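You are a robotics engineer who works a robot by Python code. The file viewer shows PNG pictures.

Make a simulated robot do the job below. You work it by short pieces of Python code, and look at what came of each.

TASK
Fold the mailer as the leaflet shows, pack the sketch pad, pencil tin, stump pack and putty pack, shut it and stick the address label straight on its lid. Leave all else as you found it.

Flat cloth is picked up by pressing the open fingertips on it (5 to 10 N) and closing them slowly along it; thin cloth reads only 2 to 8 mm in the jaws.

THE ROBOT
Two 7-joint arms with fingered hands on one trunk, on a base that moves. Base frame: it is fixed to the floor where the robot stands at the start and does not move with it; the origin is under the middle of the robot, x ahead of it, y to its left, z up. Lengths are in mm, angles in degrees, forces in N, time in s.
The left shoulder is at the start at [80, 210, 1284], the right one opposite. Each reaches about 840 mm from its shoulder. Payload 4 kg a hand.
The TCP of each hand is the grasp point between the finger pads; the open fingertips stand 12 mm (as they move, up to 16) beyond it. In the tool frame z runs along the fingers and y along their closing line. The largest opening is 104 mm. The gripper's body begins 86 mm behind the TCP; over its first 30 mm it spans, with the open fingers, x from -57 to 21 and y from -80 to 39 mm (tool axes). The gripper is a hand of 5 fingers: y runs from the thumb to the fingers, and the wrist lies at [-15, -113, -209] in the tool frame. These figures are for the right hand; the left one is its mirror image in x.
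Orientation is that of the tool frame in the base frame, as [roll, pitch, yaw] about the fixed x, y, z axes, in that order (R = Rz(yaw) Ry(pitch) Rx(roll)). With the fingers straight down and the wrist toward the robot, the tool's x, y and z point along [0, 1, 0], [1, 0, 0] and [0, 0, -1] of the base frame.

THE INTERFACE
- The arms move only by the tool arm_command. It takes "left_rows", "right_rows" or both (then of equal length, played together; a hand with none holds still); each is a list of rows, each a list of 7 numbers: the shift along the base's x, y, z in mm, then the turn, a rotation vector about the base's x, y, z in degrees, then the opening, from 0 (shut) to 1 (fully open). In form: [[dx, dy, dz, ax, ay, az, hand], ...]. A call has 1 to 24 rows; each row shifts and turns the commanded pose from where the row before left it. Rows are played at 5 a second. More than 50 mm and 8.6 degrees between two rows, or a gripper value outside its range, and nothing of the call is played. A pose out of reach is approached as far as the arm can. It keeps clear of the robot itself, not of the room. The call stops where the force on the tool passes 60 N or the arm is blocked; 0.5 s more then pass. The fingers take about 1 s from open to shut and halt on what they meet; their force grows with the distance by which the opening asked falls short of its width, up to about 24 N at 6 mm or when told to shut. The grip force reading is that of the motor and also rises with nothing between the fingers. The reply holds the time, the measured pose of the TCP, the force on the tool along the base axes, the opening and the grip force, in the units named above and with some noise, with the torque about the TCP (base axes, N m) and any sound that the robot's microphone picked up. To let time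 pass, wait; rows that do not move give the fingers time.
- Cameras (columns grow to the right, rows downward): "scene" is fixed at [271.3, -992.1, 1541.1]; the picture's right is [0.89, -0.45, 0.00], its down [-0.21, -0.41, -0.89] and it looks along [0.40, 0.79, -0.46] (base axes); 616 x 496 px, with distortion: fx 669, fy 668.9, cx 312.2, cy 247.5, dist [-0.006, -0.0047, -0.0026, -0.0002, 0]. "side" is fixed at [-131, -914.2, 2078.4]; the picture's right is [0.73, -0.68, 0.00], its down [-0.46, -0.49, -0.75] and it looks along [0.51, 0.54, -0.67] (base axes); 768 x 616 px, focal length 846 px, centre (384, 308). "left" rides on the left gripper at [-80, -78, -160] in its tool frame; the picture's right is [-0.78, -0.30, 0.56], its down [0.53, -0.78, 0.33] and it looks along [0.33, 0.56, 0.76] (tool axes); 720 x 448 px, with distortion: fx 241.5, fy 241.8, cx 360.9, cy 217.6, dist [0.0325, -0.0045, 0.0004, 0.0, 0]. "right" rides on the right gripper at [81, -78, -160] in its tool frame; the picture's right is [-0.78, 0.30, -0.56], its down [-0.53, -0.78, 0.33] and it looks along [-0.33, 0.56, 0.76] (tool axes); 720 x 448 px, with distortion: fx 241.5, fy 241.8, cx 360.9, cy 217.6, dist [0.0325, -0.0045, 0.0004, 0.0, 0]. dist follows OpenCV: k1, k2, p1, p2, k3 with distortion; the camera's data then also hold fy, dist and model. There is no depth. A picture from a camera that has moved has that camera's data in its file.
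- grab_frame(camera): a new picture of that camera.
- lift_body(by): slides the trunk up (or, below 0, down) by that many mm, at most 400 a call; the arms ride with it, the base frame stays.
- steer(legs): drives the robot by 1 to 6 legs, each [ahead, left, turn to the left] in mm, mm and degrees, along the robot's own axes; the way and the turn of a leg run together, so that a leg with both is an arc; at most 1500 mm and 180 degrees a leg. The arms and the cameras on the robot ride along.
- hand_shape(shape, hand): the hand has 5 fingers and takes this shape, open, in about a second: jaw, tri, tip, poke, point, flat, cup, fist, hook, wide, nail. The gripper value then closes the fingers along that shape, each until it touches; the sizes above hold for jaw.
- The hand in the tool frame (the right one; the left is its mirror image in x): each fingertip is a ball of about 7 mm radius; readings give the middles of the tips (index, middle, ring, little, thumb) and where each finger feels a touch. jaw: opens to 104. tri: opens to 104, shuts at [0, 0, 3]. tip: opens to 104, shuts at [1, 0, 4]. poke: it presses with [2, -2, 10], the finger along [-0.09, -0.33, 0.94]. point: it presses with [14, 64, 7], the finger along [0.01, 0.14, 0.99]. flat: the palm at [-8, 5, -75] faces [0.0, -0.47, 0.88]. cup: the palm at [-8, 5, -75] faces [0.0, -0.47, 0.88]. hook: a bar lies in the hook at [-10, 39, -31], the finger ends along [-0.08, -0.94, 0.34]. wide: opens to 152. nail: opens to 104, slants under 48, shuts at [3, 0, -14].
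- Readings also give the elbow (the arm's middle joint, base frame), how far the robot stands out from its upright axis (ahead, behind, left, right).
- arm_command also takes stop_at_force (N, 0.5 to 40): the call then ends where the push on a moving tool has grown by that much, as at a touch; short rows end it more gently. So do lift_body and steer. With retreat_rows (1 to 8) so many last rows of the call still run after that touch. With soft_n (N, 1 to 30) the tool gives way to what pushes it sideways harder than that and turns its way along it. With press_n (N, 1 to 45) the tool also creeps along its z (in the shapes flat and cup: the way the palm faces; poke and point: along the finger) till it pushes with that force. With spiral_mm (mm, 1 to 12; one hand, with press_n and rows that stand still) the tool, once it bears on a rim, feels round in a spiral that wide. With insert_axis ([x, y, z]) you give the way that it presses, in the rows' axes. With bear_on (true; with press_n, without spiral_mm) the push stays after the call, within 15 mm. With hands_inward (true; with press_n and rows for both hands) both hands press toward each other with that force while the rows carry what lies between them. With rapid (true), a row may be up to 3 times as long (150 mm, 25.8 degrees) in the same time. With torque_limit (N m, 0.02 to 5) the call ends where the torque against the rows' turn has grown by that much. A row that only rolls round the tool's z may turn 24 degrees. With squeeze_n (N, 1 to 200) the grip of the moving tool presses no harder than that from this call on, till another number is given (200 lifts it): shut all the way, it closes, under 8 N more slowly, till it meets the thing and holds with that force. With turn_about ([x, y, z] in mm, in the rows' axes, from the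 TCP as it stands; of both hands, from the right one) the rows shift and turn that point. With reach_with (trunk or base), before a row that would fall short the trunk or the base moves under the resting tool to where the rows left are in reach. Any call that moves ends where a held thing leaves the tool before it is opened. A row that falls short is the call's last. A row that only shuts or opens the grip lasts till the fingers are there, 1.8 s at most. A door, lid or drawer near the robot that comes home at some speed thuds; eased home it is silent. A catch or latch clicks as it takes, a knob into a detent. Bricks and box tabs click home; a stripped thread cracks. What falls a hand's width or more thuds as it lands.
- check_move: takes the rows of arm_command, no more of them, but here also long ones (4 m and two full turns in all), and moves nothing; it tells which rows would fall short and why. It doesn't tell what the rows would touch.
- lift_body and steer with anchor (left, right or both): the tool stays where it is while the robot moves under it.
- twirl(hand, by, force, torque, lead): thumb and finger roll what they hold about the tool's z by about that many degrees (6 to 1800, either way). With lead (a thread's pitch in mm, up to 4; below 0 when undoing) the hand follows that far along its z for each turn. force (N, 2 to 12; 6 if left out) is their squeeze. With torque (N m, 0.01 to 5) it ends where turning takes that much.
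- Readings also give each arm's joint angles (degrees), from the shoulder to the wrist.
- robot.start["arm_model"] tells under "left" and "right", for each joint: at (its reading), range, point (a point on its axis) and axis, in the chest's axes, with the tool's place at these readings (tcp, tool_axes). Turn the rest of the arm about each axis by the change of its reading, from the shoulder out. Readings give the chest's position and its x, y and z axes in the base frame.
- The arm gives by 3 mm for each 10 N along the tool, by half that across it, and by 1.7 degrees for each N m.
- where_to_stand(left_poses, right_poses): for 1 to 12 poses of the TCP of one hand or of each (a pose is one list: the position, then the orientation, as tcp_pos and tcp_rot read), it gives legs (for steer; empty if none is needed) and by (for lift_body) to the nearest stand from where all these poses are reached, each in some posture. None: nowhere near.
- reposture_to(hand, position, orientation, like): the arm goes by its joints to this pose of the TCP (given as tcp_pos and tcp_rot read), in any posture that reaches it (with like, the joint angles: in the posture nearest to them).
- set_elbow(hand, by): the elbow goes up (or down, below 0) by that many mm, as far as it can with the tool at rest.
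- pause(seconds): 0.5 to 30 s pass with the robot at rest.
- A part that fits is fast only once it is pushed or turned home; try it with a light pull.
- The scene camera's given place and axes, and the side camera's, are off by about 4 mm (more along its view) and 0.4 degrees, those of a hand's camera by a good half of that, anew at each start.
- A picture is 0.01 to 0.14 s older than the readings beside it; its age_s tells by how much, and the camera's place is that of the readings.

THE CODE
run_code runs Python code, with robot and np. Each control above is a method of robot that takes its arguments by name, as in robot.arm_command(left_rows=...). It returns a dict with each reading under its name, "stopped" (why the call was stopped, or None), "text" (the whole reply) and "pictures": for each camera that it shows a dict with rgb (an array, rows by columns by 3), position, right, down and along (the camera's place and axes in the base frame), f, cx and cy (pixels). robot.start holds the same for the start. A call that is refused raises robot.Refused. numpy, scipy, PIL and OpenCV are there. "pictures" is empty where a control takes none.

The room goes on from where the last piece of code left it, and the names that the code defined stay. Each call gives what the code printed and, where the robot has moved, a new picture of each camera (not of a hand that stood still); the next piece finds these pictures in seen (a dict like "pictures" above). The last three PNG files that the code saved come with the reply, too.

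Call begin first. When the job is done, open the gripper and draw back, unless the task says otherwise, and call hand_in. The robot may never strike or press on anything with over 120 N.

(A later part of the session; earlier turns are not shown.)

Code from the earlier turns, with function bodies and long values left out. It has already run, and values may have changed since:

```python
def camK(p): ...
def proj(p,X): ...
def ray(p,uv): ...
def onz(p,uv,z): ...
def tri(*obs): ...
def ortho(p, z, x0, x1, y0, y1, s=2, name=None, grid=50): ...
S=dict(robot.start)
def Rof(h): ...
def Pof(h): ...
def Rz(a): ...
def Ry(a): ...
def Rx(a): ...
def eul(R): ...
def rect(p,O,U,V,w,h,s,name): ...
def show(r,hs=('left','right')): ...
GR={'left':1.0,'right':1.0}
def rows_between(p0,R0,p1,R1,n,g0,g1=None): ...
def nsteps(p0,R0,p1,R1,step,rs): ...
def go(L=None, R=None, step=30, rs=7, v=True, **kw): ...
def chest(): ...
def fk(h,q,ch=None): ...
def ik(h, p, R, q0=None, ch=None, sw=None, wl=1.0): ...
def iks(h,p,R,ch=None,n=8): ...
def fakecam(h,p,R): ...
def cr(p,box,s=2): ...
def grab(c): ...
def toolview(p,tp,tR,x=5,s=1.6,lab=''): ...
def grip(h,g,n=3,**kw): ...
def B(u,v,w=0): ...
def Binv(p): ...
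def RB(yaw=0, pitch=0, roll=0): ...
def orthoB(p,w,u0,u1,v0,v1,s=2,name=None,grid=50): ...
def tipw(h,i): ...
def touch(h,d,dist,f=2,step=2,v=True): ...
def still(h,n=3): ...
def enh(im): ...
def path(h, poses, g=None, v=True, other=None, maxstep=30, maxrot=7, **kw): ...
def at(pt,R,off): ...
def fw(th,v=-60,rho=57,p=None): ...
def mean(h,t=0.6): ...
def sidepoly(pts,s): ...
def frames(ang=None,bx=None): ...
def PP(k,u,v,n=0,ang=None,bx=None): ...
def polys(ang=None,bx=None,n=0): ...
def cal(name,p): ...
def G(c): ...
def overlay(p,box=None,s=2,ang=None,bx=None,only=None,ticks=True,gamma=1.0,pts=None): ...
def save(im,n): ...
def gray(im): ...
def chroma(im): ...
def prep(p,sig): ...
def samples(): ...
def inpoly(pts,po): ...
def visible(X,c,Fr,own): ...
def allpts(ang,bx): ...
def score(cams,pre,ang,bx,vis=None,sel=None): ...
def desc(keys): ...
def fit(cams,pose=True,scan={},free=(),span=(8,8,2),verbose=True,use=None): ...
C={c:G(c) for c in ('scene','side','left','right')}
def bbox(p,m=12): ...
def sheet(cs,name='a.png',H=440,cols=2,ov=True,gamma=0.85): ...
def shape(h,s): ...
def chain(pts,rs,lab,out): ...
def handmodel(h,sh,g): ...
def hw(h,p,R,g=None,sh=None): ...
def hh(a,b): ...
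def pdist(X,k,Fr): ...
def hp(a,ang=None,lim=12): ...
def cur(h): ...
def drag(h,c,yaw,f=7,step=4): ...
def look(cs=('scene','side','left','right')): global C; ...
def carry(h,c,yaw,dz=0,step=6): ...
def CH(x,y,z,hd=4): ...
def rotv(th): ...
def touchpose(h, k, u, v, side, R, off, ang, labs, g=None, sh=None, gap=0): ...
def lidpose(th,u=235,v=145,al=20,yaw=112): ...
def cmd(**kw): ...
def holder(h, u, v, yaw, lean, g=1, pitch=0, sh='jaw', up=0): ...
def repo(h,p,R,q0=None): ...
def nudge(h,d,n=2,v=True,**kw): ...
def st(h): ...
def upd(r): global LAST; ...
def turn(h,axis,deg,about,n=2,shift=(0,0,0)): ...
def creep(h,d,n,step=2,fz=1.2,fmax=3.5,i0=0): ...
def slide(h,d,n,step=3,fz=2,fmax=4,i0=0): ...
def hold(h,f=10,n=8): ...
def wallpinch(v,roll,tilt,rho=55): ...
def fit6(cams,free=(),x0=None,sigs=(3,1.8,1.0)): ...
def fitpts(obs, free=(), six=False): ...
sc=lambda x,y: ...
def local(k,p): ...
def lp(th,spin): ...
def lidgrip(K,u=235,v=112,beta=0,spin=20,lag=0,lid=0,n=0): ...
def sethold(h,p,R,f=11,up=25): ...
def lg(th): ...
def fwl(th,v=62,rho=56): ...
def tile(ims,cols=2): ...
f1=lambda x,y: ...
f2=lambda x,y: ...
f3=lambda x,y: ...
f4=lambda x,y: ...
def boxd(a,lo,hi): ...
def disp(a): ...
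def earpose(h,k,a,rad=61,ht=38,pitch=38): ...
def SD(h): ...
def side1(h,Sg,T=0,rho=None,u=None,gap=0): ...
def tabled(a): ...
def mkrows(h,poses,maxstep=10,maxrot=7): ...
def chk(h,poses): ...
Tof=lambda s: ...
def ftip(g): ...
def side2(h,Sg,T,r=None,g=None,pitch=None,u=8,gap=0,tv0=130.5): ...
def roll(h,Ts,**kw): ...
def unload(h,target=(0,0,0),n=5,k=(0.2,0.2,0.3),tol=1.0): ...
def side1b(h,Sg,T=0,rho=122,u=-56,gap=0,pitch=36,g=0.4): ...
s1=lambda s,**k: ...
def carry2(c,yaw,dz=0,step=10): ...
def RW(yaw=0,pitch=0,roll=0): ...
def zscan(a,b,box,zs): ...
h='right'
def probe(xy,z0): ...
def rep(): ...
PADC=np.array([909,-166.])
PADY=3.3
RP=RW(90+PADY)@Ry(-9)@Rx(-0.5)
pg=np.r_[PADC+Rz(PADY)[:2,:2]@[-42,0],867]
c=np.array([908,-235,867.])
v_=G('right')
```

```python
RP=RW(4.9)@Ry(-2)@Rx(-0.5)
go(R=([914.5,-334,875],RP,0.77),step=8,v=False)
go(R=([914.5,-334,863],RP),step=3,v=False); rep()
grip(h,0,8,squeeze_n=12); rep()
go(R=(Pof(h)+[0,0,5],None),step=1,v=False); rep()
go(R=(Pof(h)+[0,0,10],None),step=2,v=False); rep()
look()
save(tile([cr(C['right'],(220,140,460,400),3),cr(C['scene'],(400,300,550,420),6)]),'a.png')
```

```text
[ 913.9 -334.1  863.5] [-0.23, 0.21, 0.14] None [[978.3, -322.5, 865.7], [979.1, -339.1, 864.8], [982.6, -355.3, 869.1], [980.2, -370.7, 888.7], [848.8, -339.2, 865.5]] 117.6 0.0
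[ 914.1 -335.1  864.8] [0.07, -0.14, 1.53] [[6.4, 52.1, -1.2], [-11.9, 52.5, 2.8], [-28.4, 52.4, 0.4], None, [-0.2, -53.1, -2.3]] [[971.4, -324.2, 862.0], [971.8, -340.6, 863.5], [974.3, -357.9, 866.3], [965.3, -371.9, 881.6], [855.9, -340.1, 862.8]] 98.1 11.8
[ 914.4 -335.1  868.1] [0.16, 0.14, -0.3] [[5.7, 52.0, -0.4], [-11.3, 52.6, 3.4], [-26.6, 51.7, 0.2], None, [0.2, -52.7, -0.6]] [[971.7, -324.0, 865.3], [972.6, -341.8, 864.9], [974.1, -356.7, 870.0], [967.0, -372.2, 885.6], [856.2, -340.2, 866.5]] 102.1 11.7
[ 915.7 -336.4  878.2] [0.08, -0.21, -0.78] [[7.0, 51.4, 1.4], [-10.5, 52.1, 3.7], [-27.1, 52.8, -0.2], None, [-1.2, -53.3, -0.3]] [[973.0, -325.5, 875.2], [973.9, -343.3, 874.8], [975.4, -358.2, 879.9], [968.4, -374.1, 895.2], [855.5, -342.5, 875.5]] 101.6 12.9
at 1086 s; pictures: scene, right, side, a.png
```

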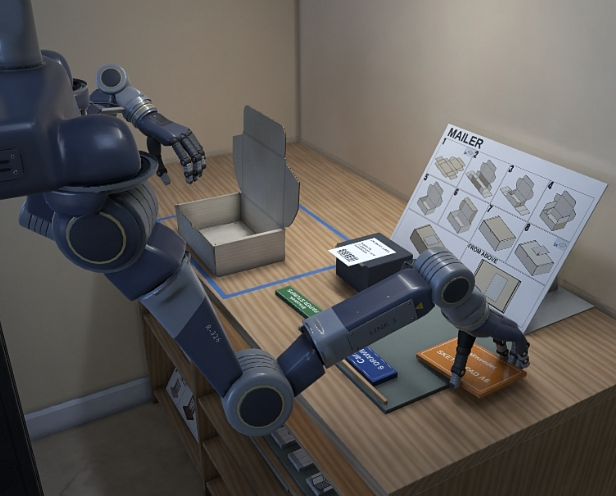

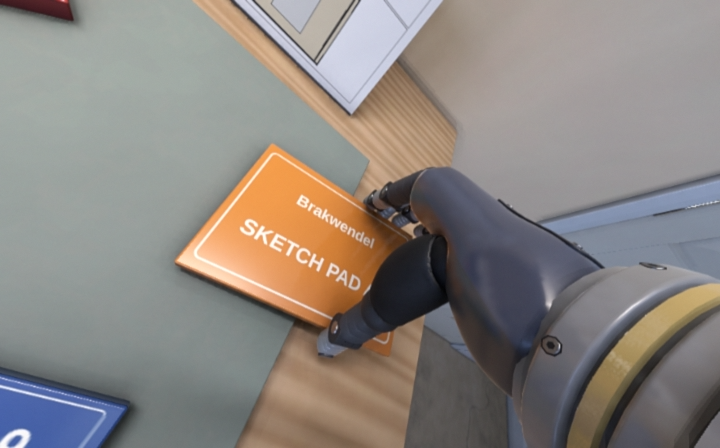

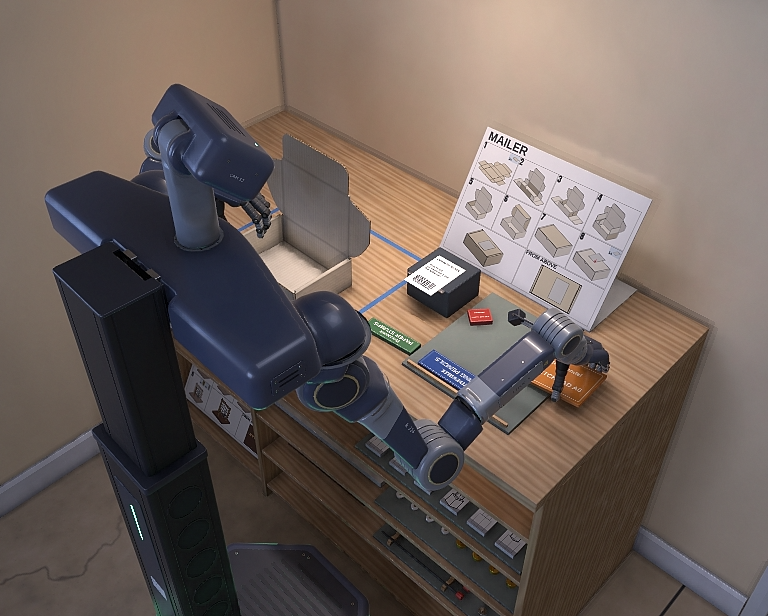

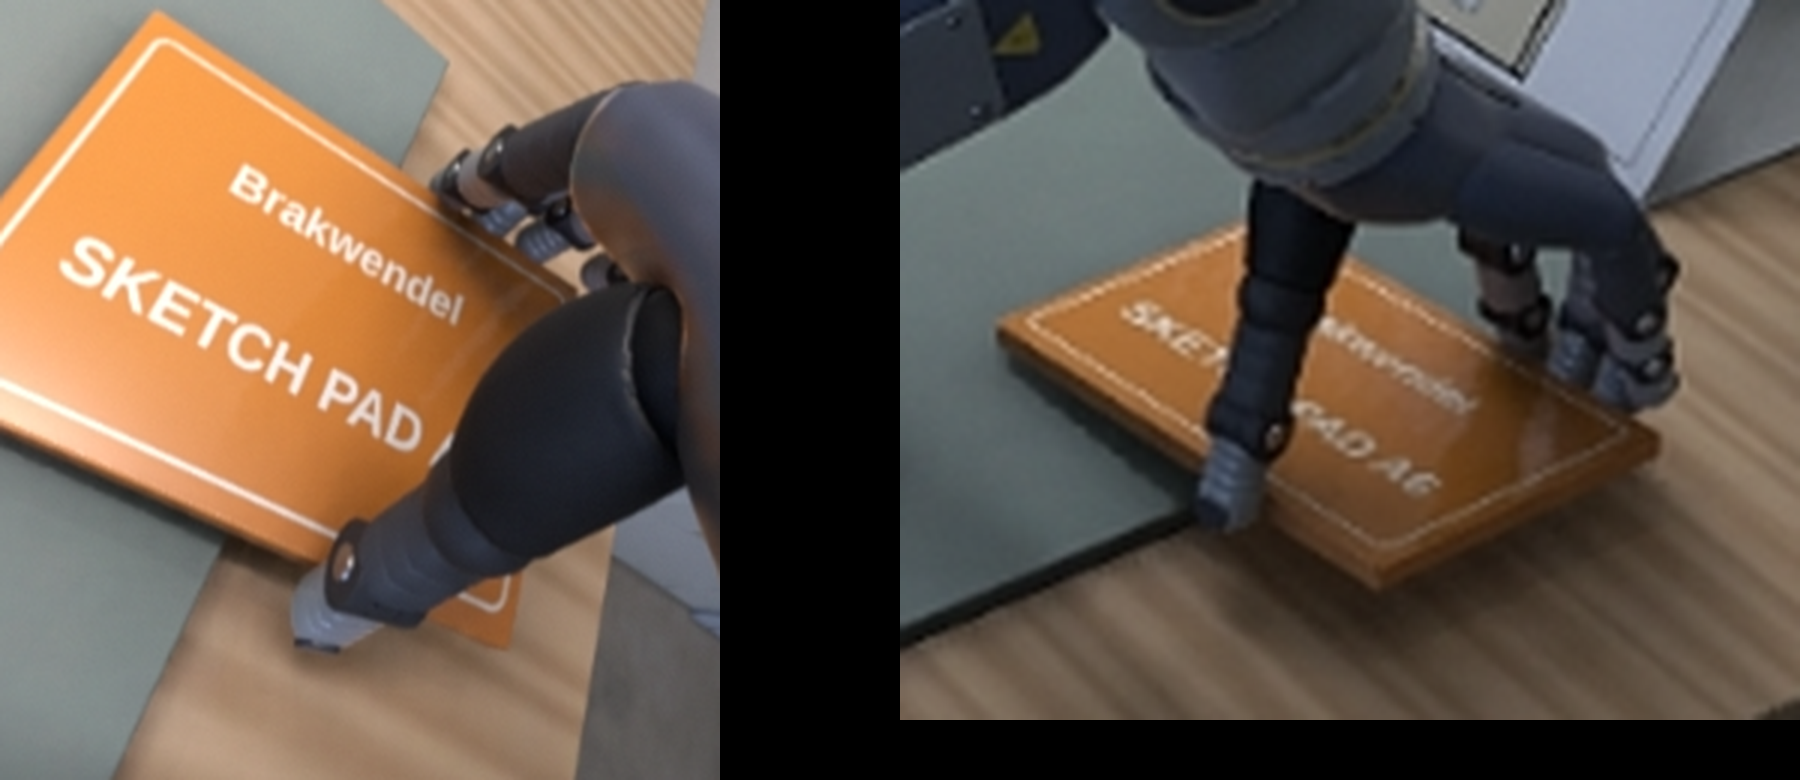

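```python
a0=C['right']
go(R=(Pof(h)+[0,0,12],None),step=3,v=False); a1=G('right'); rep()
upd(robot.pause(seconds=4)); a2=G('right'); rep()
look()
save(tile([cr(a,(160,130,420,370),3) for a in (a0,a1,a2)]+[cr(C['scene'],(400,290,550,420),5)]),'a.png')
```

```text
[ 915.3 -334.4  890.3] [-0.22, -0.09, -0.8] [[5.9, 52.9, 0.4], [-11.3, 52.1, 4.1], [-27.1, 51.9, 0.6], None, [-0.1, -52.6, -1.0]] [[971.3, -324.0, 887.0], [973.5, -341.2, 886.8], [975.0, -356.1, 891.9], [968.1, -372.0, 907.3], [857.0, -339.7, 887.2]] 103.5 11.8
[ 915.2 -334.4  890. ] [-0.21, 0.28, -0.53] [[6.6, 52.0, 2.0], [-11.2, 52.4, 4.0], [-26.8, 51.7, 0.2], None, [0.1, -52.8, 0.6]] [[971.2, -324.0, 886.8], [972.0, -341.1, 887.3], [974.9, -356.1, 891.7], [968.0, -372.0, 907.1], [856.9, -339.7, 887.2]] 97.9 12.2
at 1093 s; pictures: scene, right, side, a.png
```

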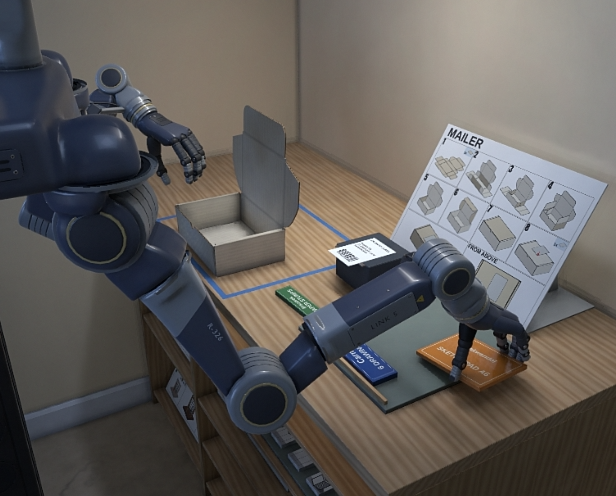

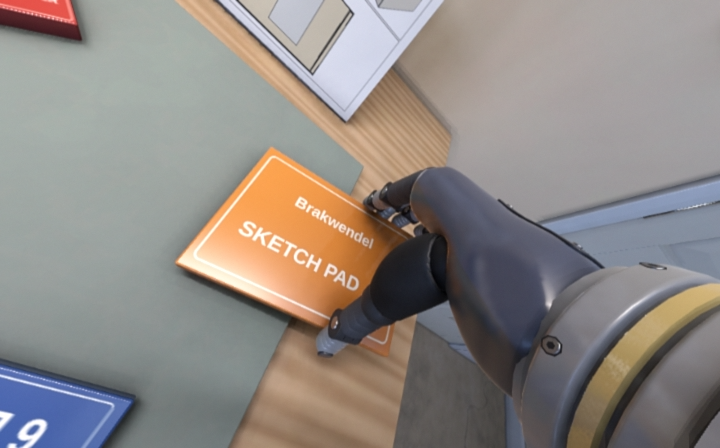

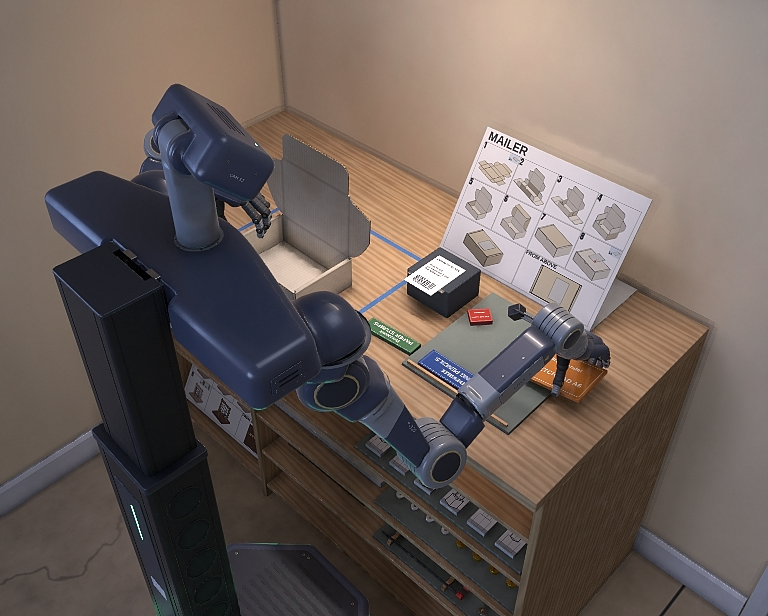

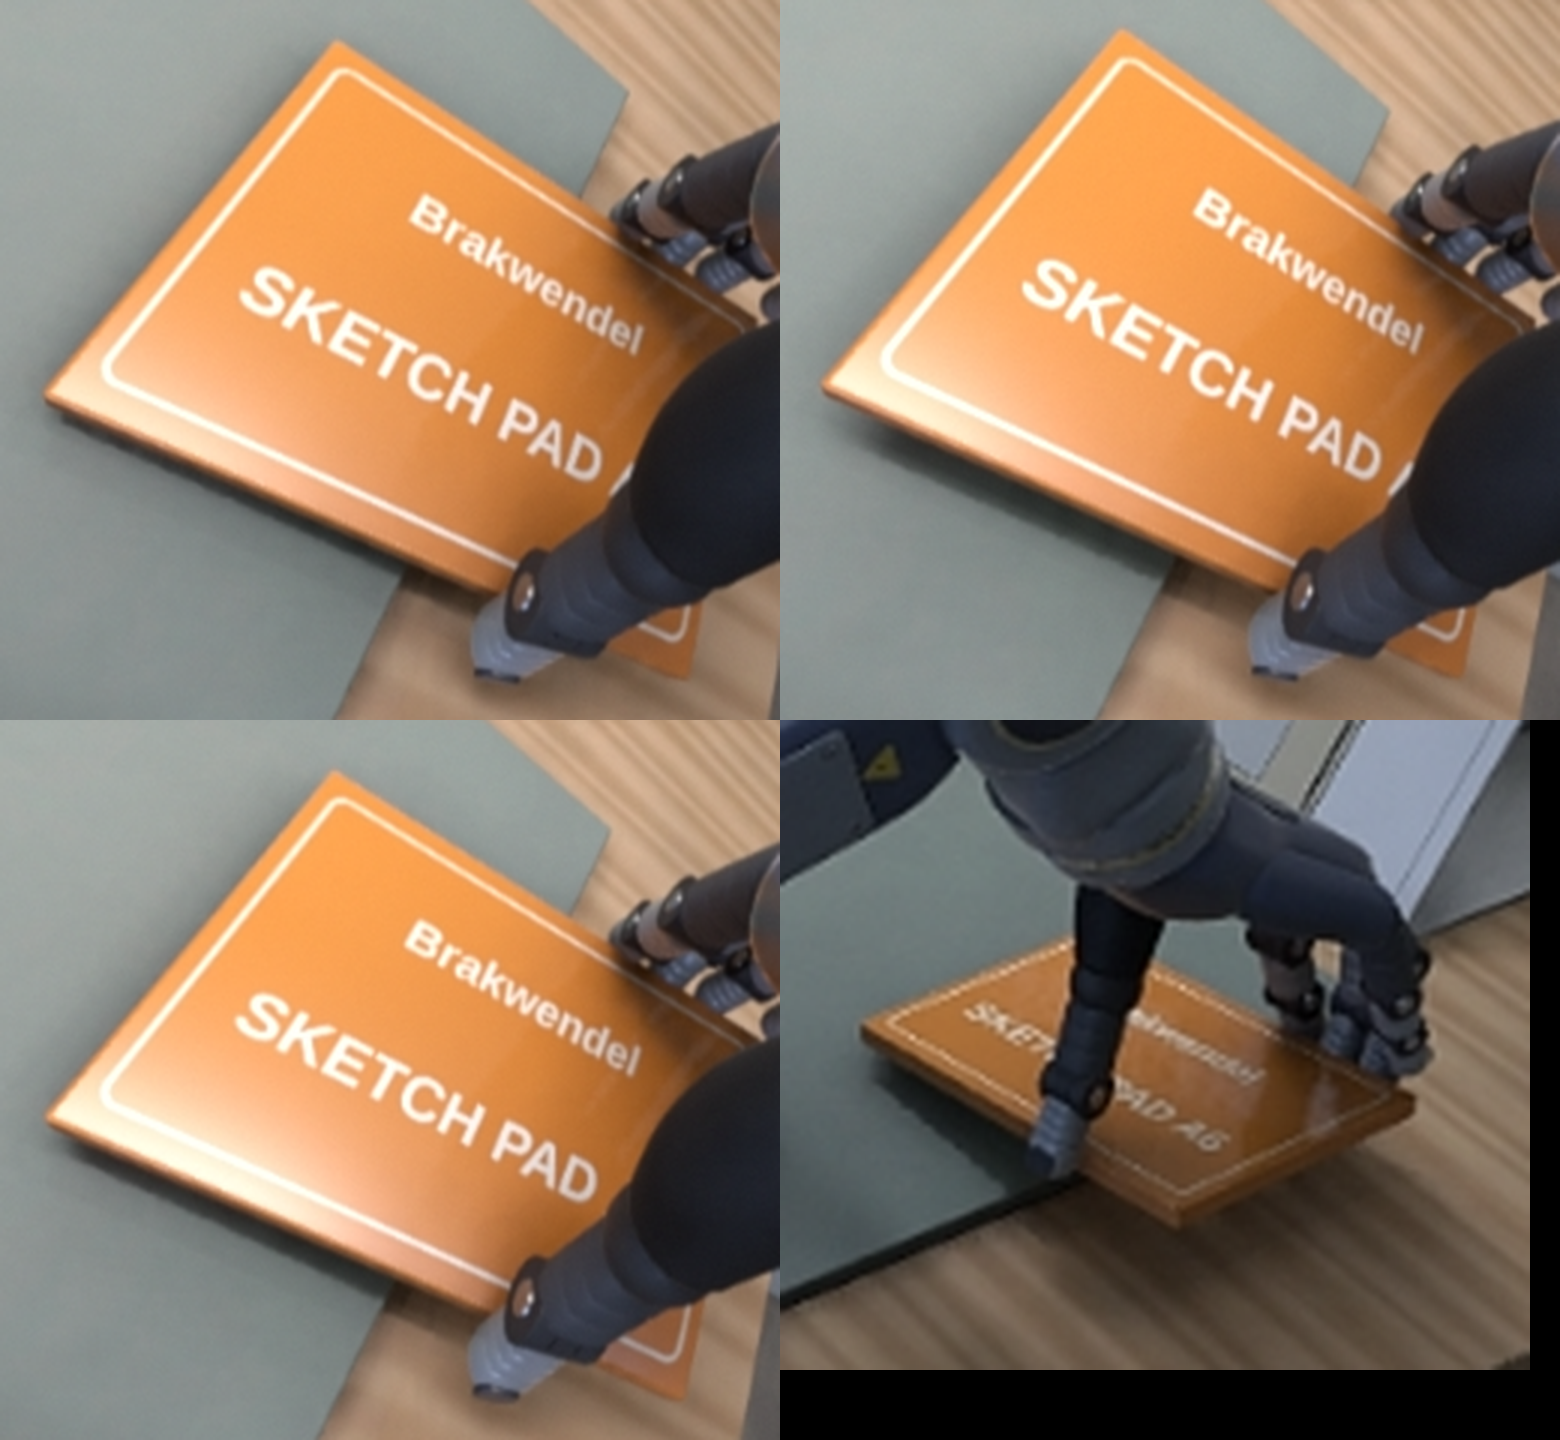

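```python
go(R=([914.5,-333,872],RP),step=4,v=False)
go(R=([914.5,-333,864],RP),step=2,v=False); rep()
grip(h,0.77,5,squeeze_n=200); rep()
go(R=([914.5,-334,890],RP),step=6,v=False)
go(L=([600,400,1060],RW(-50,15)),v=False)
r=upd(robot.steer(legs=[[0,120,0]],anchor='right')); print(r['stopped'],S['robot x, y, heading'],Pof('left'),Pof('right'))
RBx=RB(0)@Ry(-2)
chk(h,[(np.array([914.5,-334,859]),RP),(np.array([880,-300,920]),RP),(np.array([760,-100,930]),RP),(np.array([730,60,965]),RP),(B(0,-28,115),RBx),(B(0,-28,15),RBx)])
look()
save(tile([ortho(C['right'],867,800,1020,-420,-200,3)]),'a.png'); st(h); st('left')
```

```text
[ 915.6 -334.3  865.2] [-0.98, 0.14, 2.94] [[6.1, 51.2, 1.0], [-11.6, 51.9, 4.6], [-27.3, 51.5, 4.7], None, [-1.4, -52.5, 0.7]] [[972.5, -324.0, 862.4], [973.2, -340.7, 861.9], [973.3, -356.1, 865.1], [968.3, -372.1, 882.1], [856.4, -340.1, 862.4]] 98.6 12.0
[ 913.7 -334.8  864.5] [-0.11, -0.01, -0.01] None [[975.2, -324.9, 863.6], [980.0, -340.4, 864.9], [982.5, -356.0, 869.4], [980.2, -371.1, 889.4], [848.3, -340.6, 866.1]] 113.8 0.0
None [299.3, 86.4, 0.4] [ 598.3  520.2 1060.3] [ 917.  -332.8  889.8]
every row is in reach
right fingertips at the last pose, as now bent (base frame): [[791.0, 296.0, 864.0], [795.0, 280.0, 865.0], [797.0, 264.0, 870.0], [794.0, 249.0, 890.0], [664.0, 286.0, 867.0]]
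right [ 917.  -332.8  889.8] [179.5, 1.8, 95.1] F [-0.11, -0.01, -0.01] touch None tips [4.5, 62.1, 1.3] [-0.1, -65.6, -2.2] q [35.0, 44.6, -11.7, 63.3, 25.0, -73.1, -29.3]
left [ 598.3  520.2 1060.3] [164.7, -0.1, 40.1] F [0.24, -0.47, 0.06] touch None tips [-5.9, 32.8, 3.7] [0.0, -34.2, 3.3] q [98.0, 52.4, -38.5, 93.7, 102.0, -115.5, -56.6]
at 1105 s; pictures: scene, right, left, side, a.png
```

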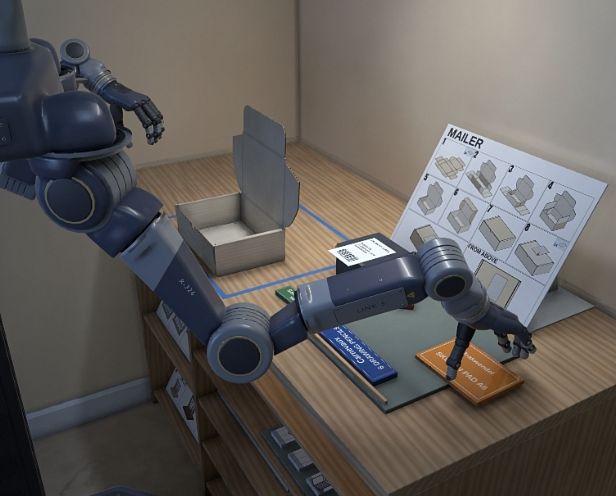

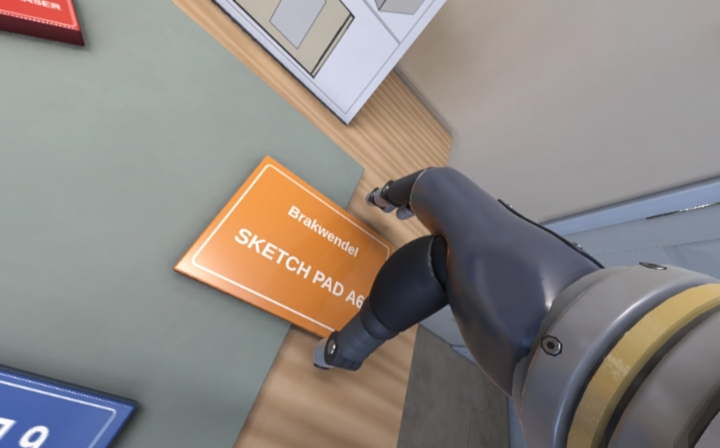

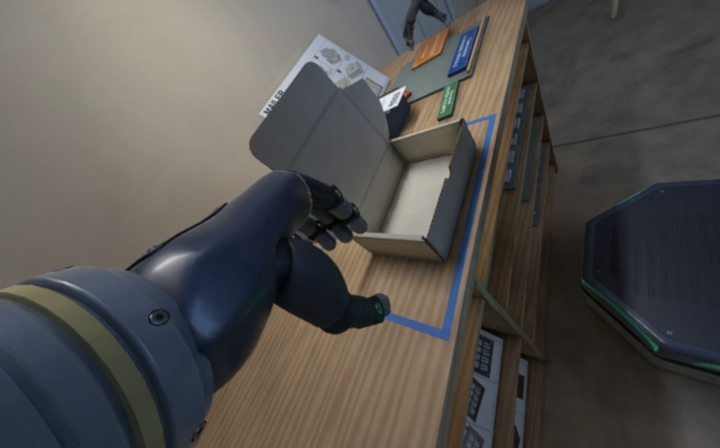

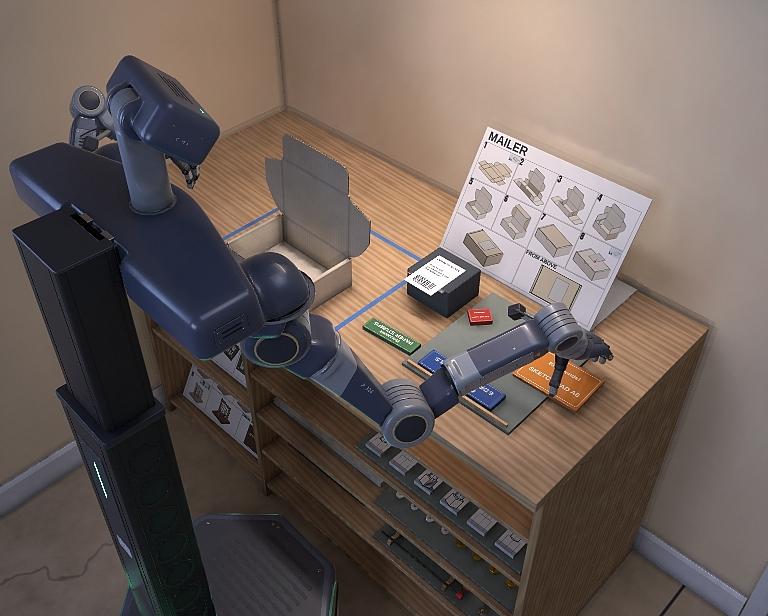

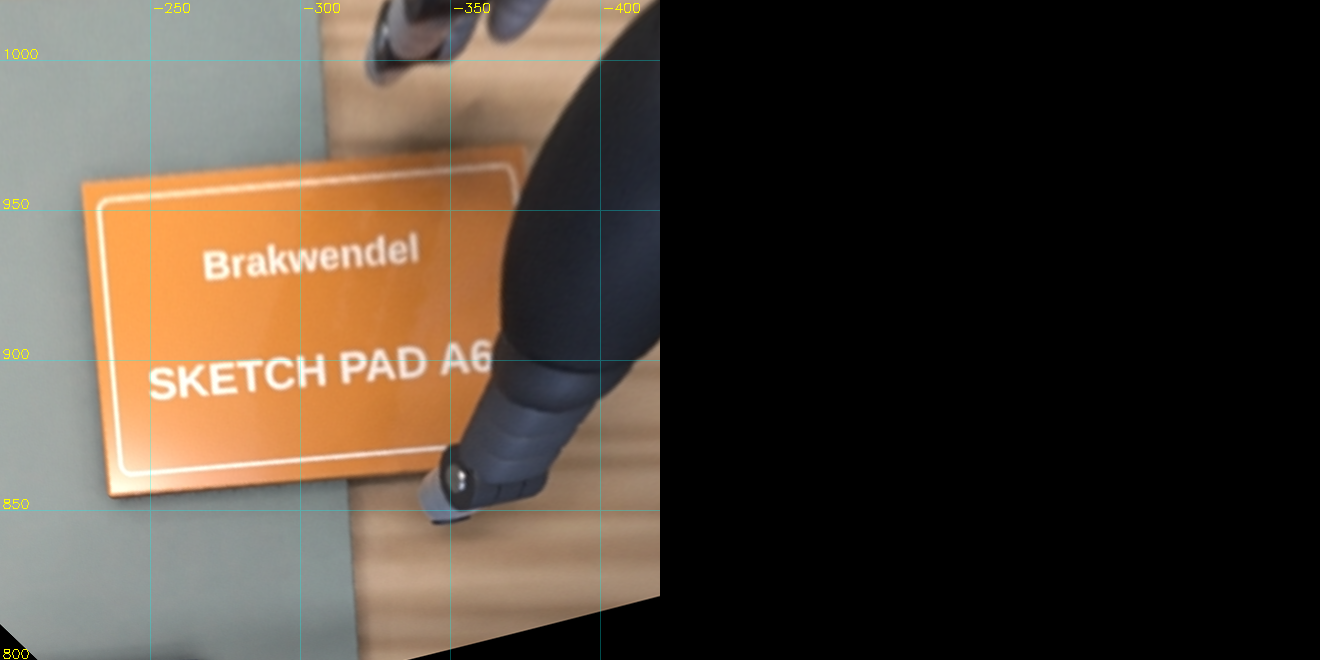

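```python
grip(h,0.8,3)
go(R=([915,-333.5,872],RP,0.8),step=6,v=False)
go(R=([915,-333.5,860.5],RP),step=3,v=False); rep()
grip(h,0,7,squeeze_n=10); rep()
go(R=(Pof(h)+[0,0,24],None),step=4,v=False); rep(); a0=G('right')
if S['right_gripper_width']>95:
    r=path(h,[(np.array([880,-300,905]),RP),(np.array([760,-100,915]),RP),(np.array([730,30,930]),RBx),(np.array([725,70,960]),RBx),(B(-4,-28,110),RBx)],maxstep=22)
look()
save(tile([cr(a0,(160,130,420,370),3),cr(C['right'],(160,130,420,370),3),cr(C['left'],(340,90,520,290),3.6),cr(C['scene'],(150,130,330,290),4)]),'a.png')
```

```text
[ 915.6 -333.6  862. ] [-0.35, 0.15, 0.18] None [[981.0, -321.3, 863.5], [984.6, -339.4, 864.5], [987.0, -355.8, 868.7], [980.9, -369.4, 887.4], [848.1, -337.4, 864.0]] 117.1 0.0
[ 915.8 -333.9  862.1] [0.12, -0.13, 1.72] [[6.0, 50.0, -2.1], [-11.8, 50.1, 3.5], [-26.7, 49.7, 4.4], None, [0.8, -54.9, -1.8]] [[971.4, -323.4, 859.1], [971.5, -340.8, 859.5], [971.8, -357.0, 863.8], [969.5, -371.1, 880.3], [854.5, -338.7, 860.0]] 100.5 9.2
[ 916.  -334.8  885.7] [0.43, -0.41, -1.05] [[6.2, 50.3, -1.2], [-11.2, 50.2, 4.4], [-27.0, 49.7, 3.9], None, [1.0, -55.4, -2.5]] [[971.7, -324.4, 881.2], [971.5, -341.3, 883.0], [971.7, -357.1, 886.2], [969.5, -371.6, 903.8], [854.4, -339.6, 883.7]] 99.9 9.2
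R p=[725.2, 289.9, 959.3] rot=[-179.7, 2.2, 92.5] F=[-0.1, 0.3, -1.1] w=100.1 g=10.1
t=1123.1 stopped=None right_touch: [[5.4, 50.0, 0.4], [-11.0, 50.0, 4.0], [-27.4, 49.2, 4.5], -, [-0.2, -55.3, -1.1]] | right joints allow a turn about the tool's z of: [70.0, -150.0]
at 1123 s; pictures: scene, right, side, a.png
```

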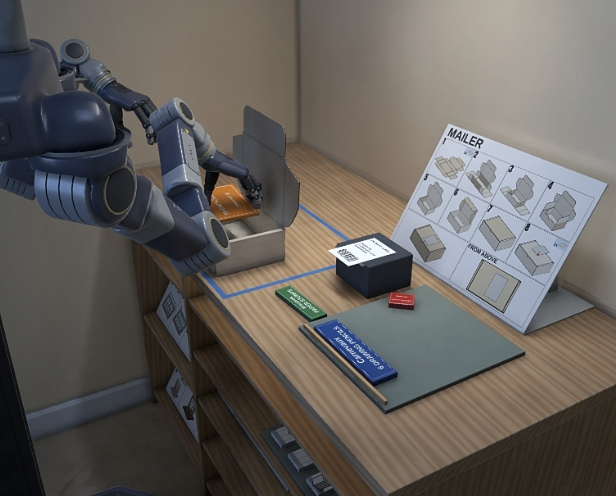

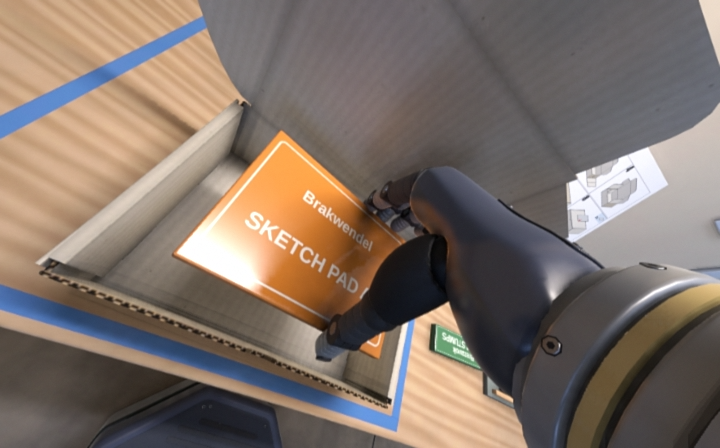

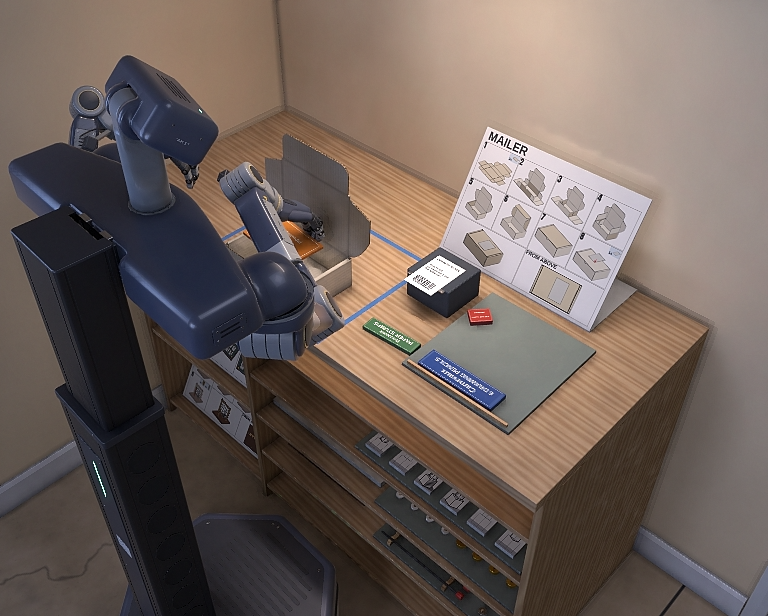

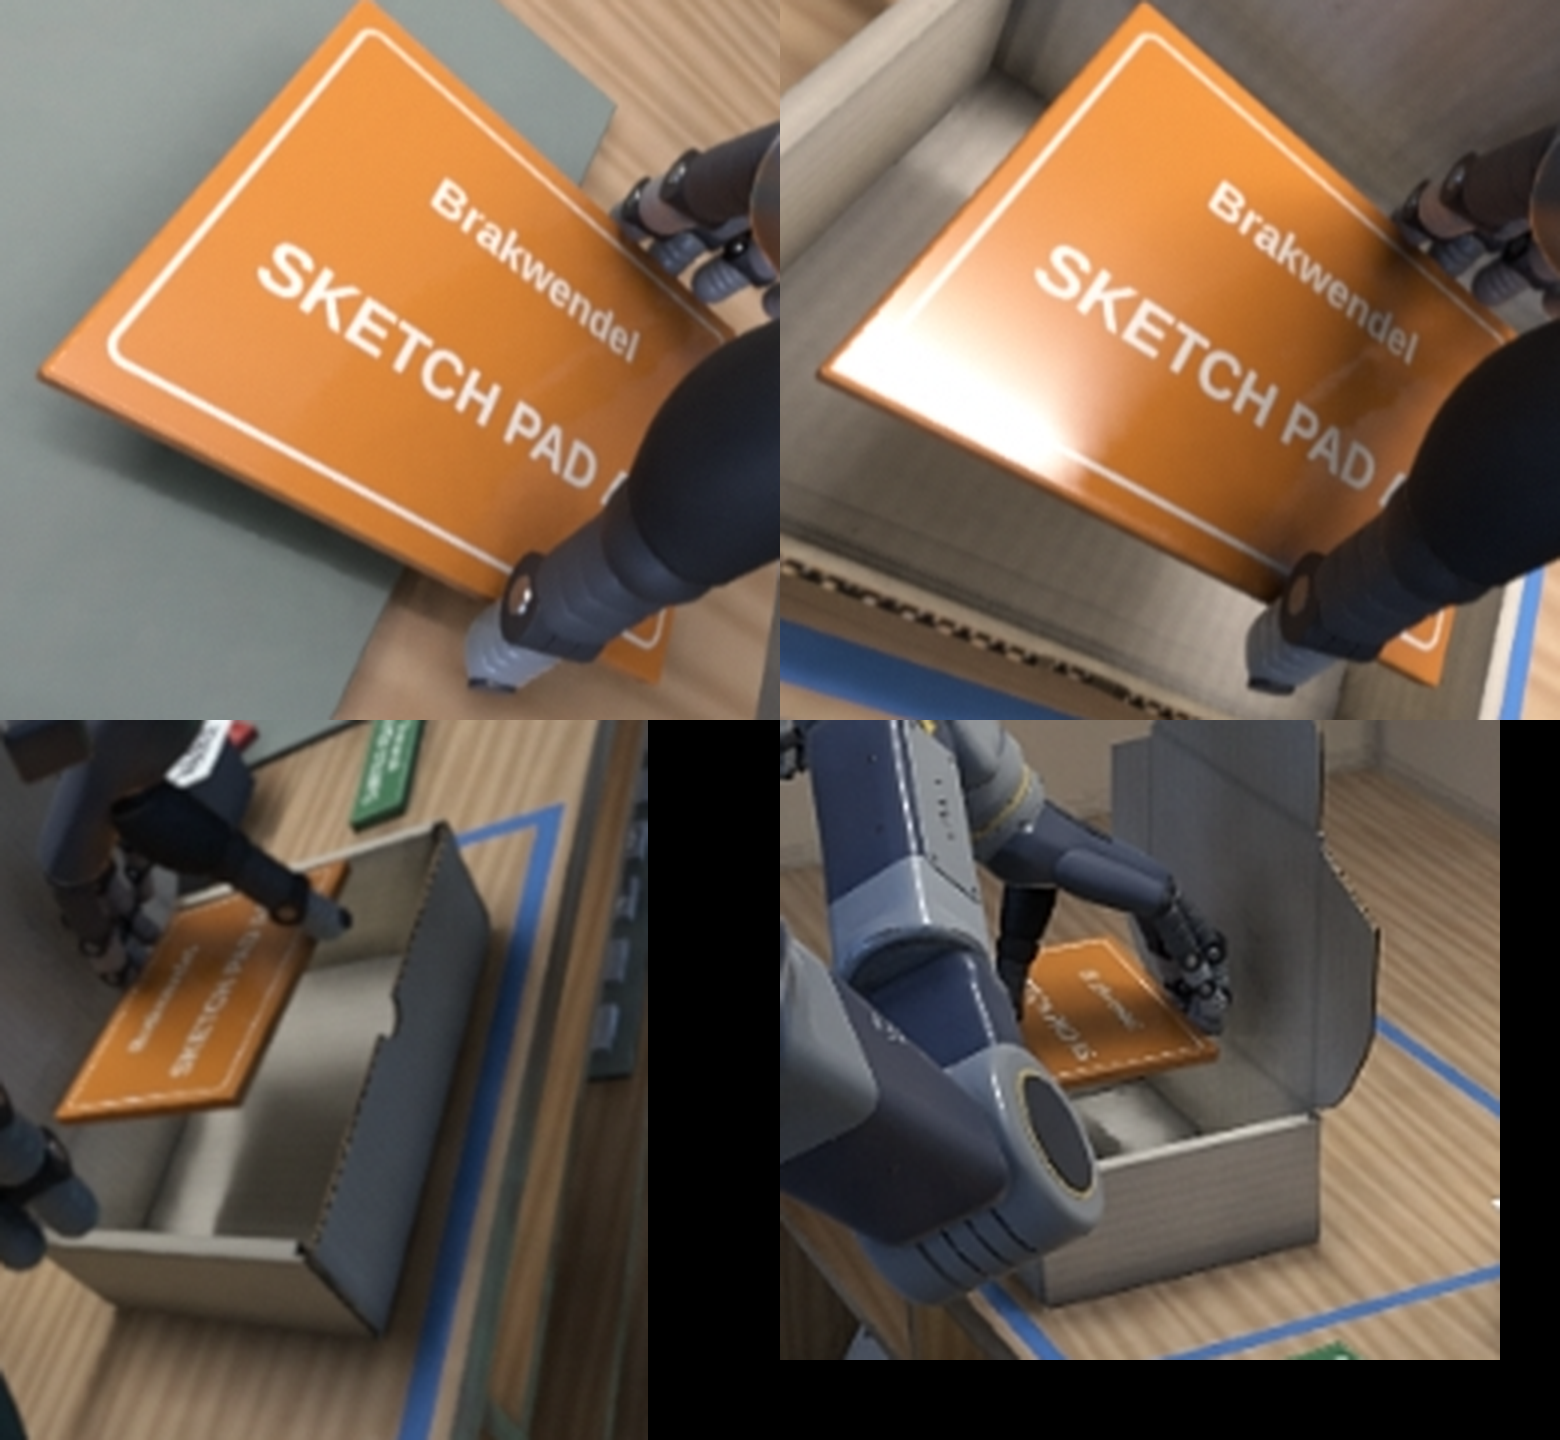

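```python
print(S['right_elbow'])
go(R=(B(1,-28,80),RBx),step=10,v=False)
r=go(R=(B(1,-28,22),RBx),step=6,v=False,stop_at_force=4); rep(); print(r['stopped'],S['right_elbow'])
if not r['stopped']:
    go(R=(B(1,-28,14.5),RBx),step=2.5,v=False); rep()
    grip(h,0.74,5,squeeze_n=200); rep()
    go(R=(B(1,-28,45),RBx),step=6,v=False); 
    go(R=(B(-4,-28,110),RBx,0.5),step=12,v=False)
fit(look(),pose=True,free=['lid'])
save(tile([orthoB(C['right'],10,-110,110,-140,140,2.5),cr(C['left'],(340,90,520,290),3.3)]),'a.png')
```

```text
[564.0, 17.4, 1028.7]
[730.9 289.3 869.4] [0.06, -0.26, -0.93] [[5.5, 49.5, 1.0], [-9.9, 50.1, 3.7], [-26.4, 49.8, 4.9], None, [1.4, -54.9, -2.0]] [[787.0, 296.8, 864.8], [786.1, 280.3, 866.2], [785.2, 263.7, 869.2], [783.3, 250.0, 887.0], [670.2, 286.8, 868.7]] 102.1 9.8
None [544.0, -3.6, 996.3]
[731.7 286.7 866.3] [0.39, 0.1, 0.77] [[6.4, 48.1, 8.7], [-10.0, 47.9, 8.8], None, None, [-1.3, -53.3, 9.2]] [[784.1, 295.9, 864.6], [784.5, 280.7, 866.6], [784.1, 263.9, 869.7], [785.4, 249.2, 887.0], [680.0, 284.3, 866.3]] 95.5 5.3
[731.6 288.9 871.8] [-0.64, 0.22, -0.02] [None, [-10.7, 77.1, -13.9], None, None, None] [[790.2, 297.5, 869.1], [795.9, 280.9, 870.4], [797.0, 265.1, 874.8], [794.1, 249.4, 894.8], [668.3, 286.4, 873.4]] 110.6 0.1
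box [731.  313.5 850. ] 2.5 {'F': 90, 'K': 90, 'lid': -4, 'eFL': 90, 'eKL': 90, 'DL': -1, 'SL': 90, 'PL': 90, 'IL': 90, 'eFR': 90, 'eKR': 90, 'SR': 90, 'PR': 90, 'IR': 90} score 466
at 1135 s; pictures: scene, right, side, a.png
```

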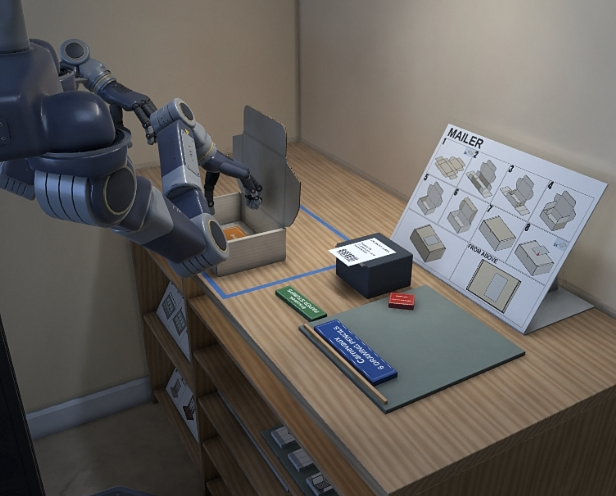

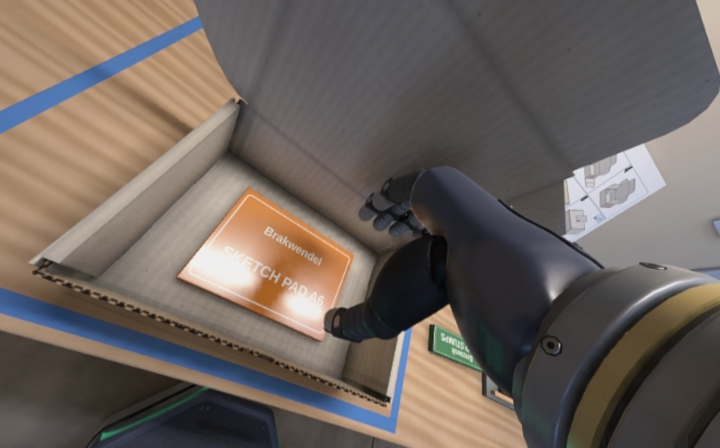

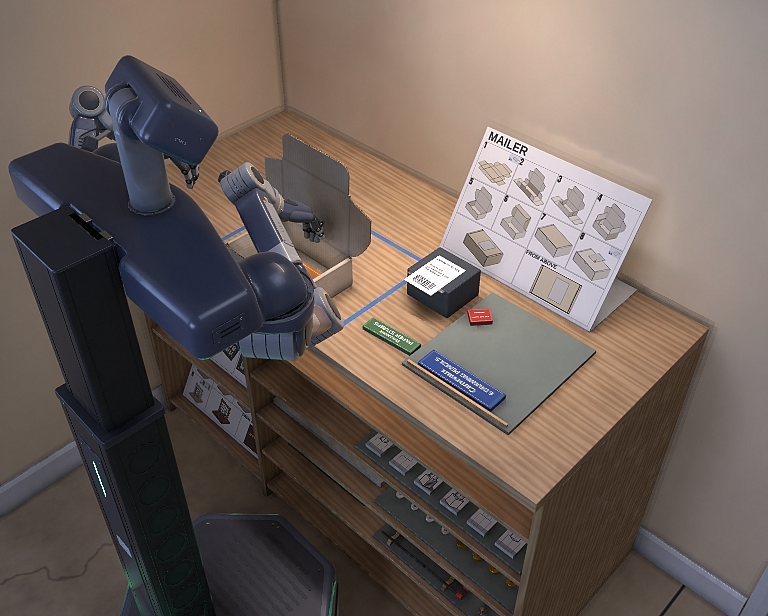

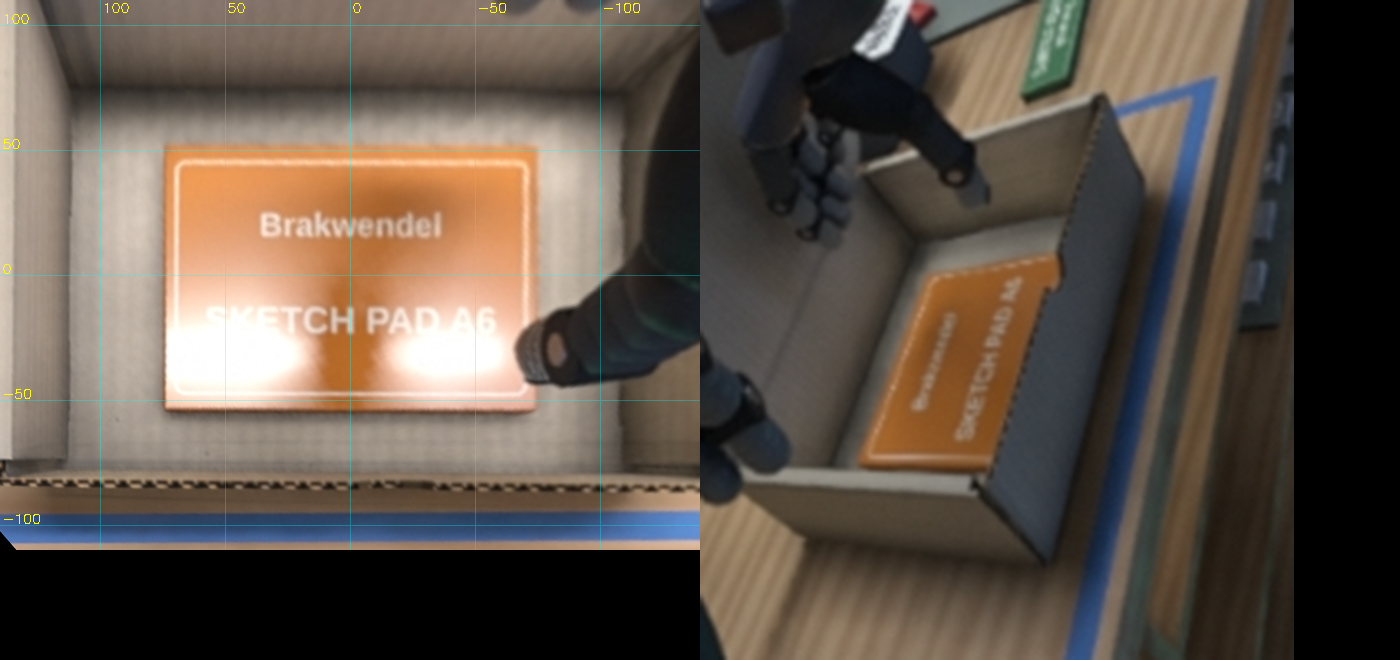

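```python
go(R=(B(-15,-40,125),RBx),v=False)
go(R=([720,50,965],RW(5)),v=False)
shape(h,'jaw')
go(R=([716,-172,920],RW(3.3),0.05),v=False); grip(h,0.05,3); st(h); print(S['right_elbow'])
v0=G('right')
go(R=([716,-172,879],None),step=8,v=False); go(R=([716,-172,878.6],None),v=False); rep()
r=go(R=([760,-169.5,878.6],None),step=3,v=False,stop_at_force=5); print(r['stopped']); rep()
go(R=(Pof(h)+[-6,0,30],None),step=10,v=False)
go(R=([790,-230,930],RW(10),0.62),v=False)
v1=G('right')
save(tile([ortho(v0,870,690,900,-340,-40,2.5),ortho(v1,870,690,900,-340,-40,2.5)]),'a.png')
```

```text
right [ 715.3 -171.7  919.5] [180.0, -0.1, 93.7] F [0.03, -0.04, 0.13] touch None tips [6.3, 9.4, 3.7] [0.0, -11.1, 3.1] q [28.1, 7.0, -10.7, 123.7, 13.6, -95.0, -14.8]
[394.0, -136.4, 916.1]
[ 714.3 -171.3  878.6] [0.08, -0.15, -0.2] None [[723.8, -164.6, 874.6], [723.9, -181.9, 874.3], [727.3, -198.8, 877.6], [731.0, -212.1, 889.8], [703.7, -172.0, 875.2]] 3.7 0.2
None
[ 759.8 -171.6  880.2] [-1.86, -0.04, 2.36] [None, [-10.5, 12.3, 9.7], None, None, None] [[768.8, -164.8, 876.8], [768.9, -182.1, 876.5], [772.3, -199.0, 879.8], [775.9, -212.3, 892.1], [748.7, -172.2, 877.4]] 3.3 0.0
at 1152 s; pictures: scene, right, side, a.png
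```

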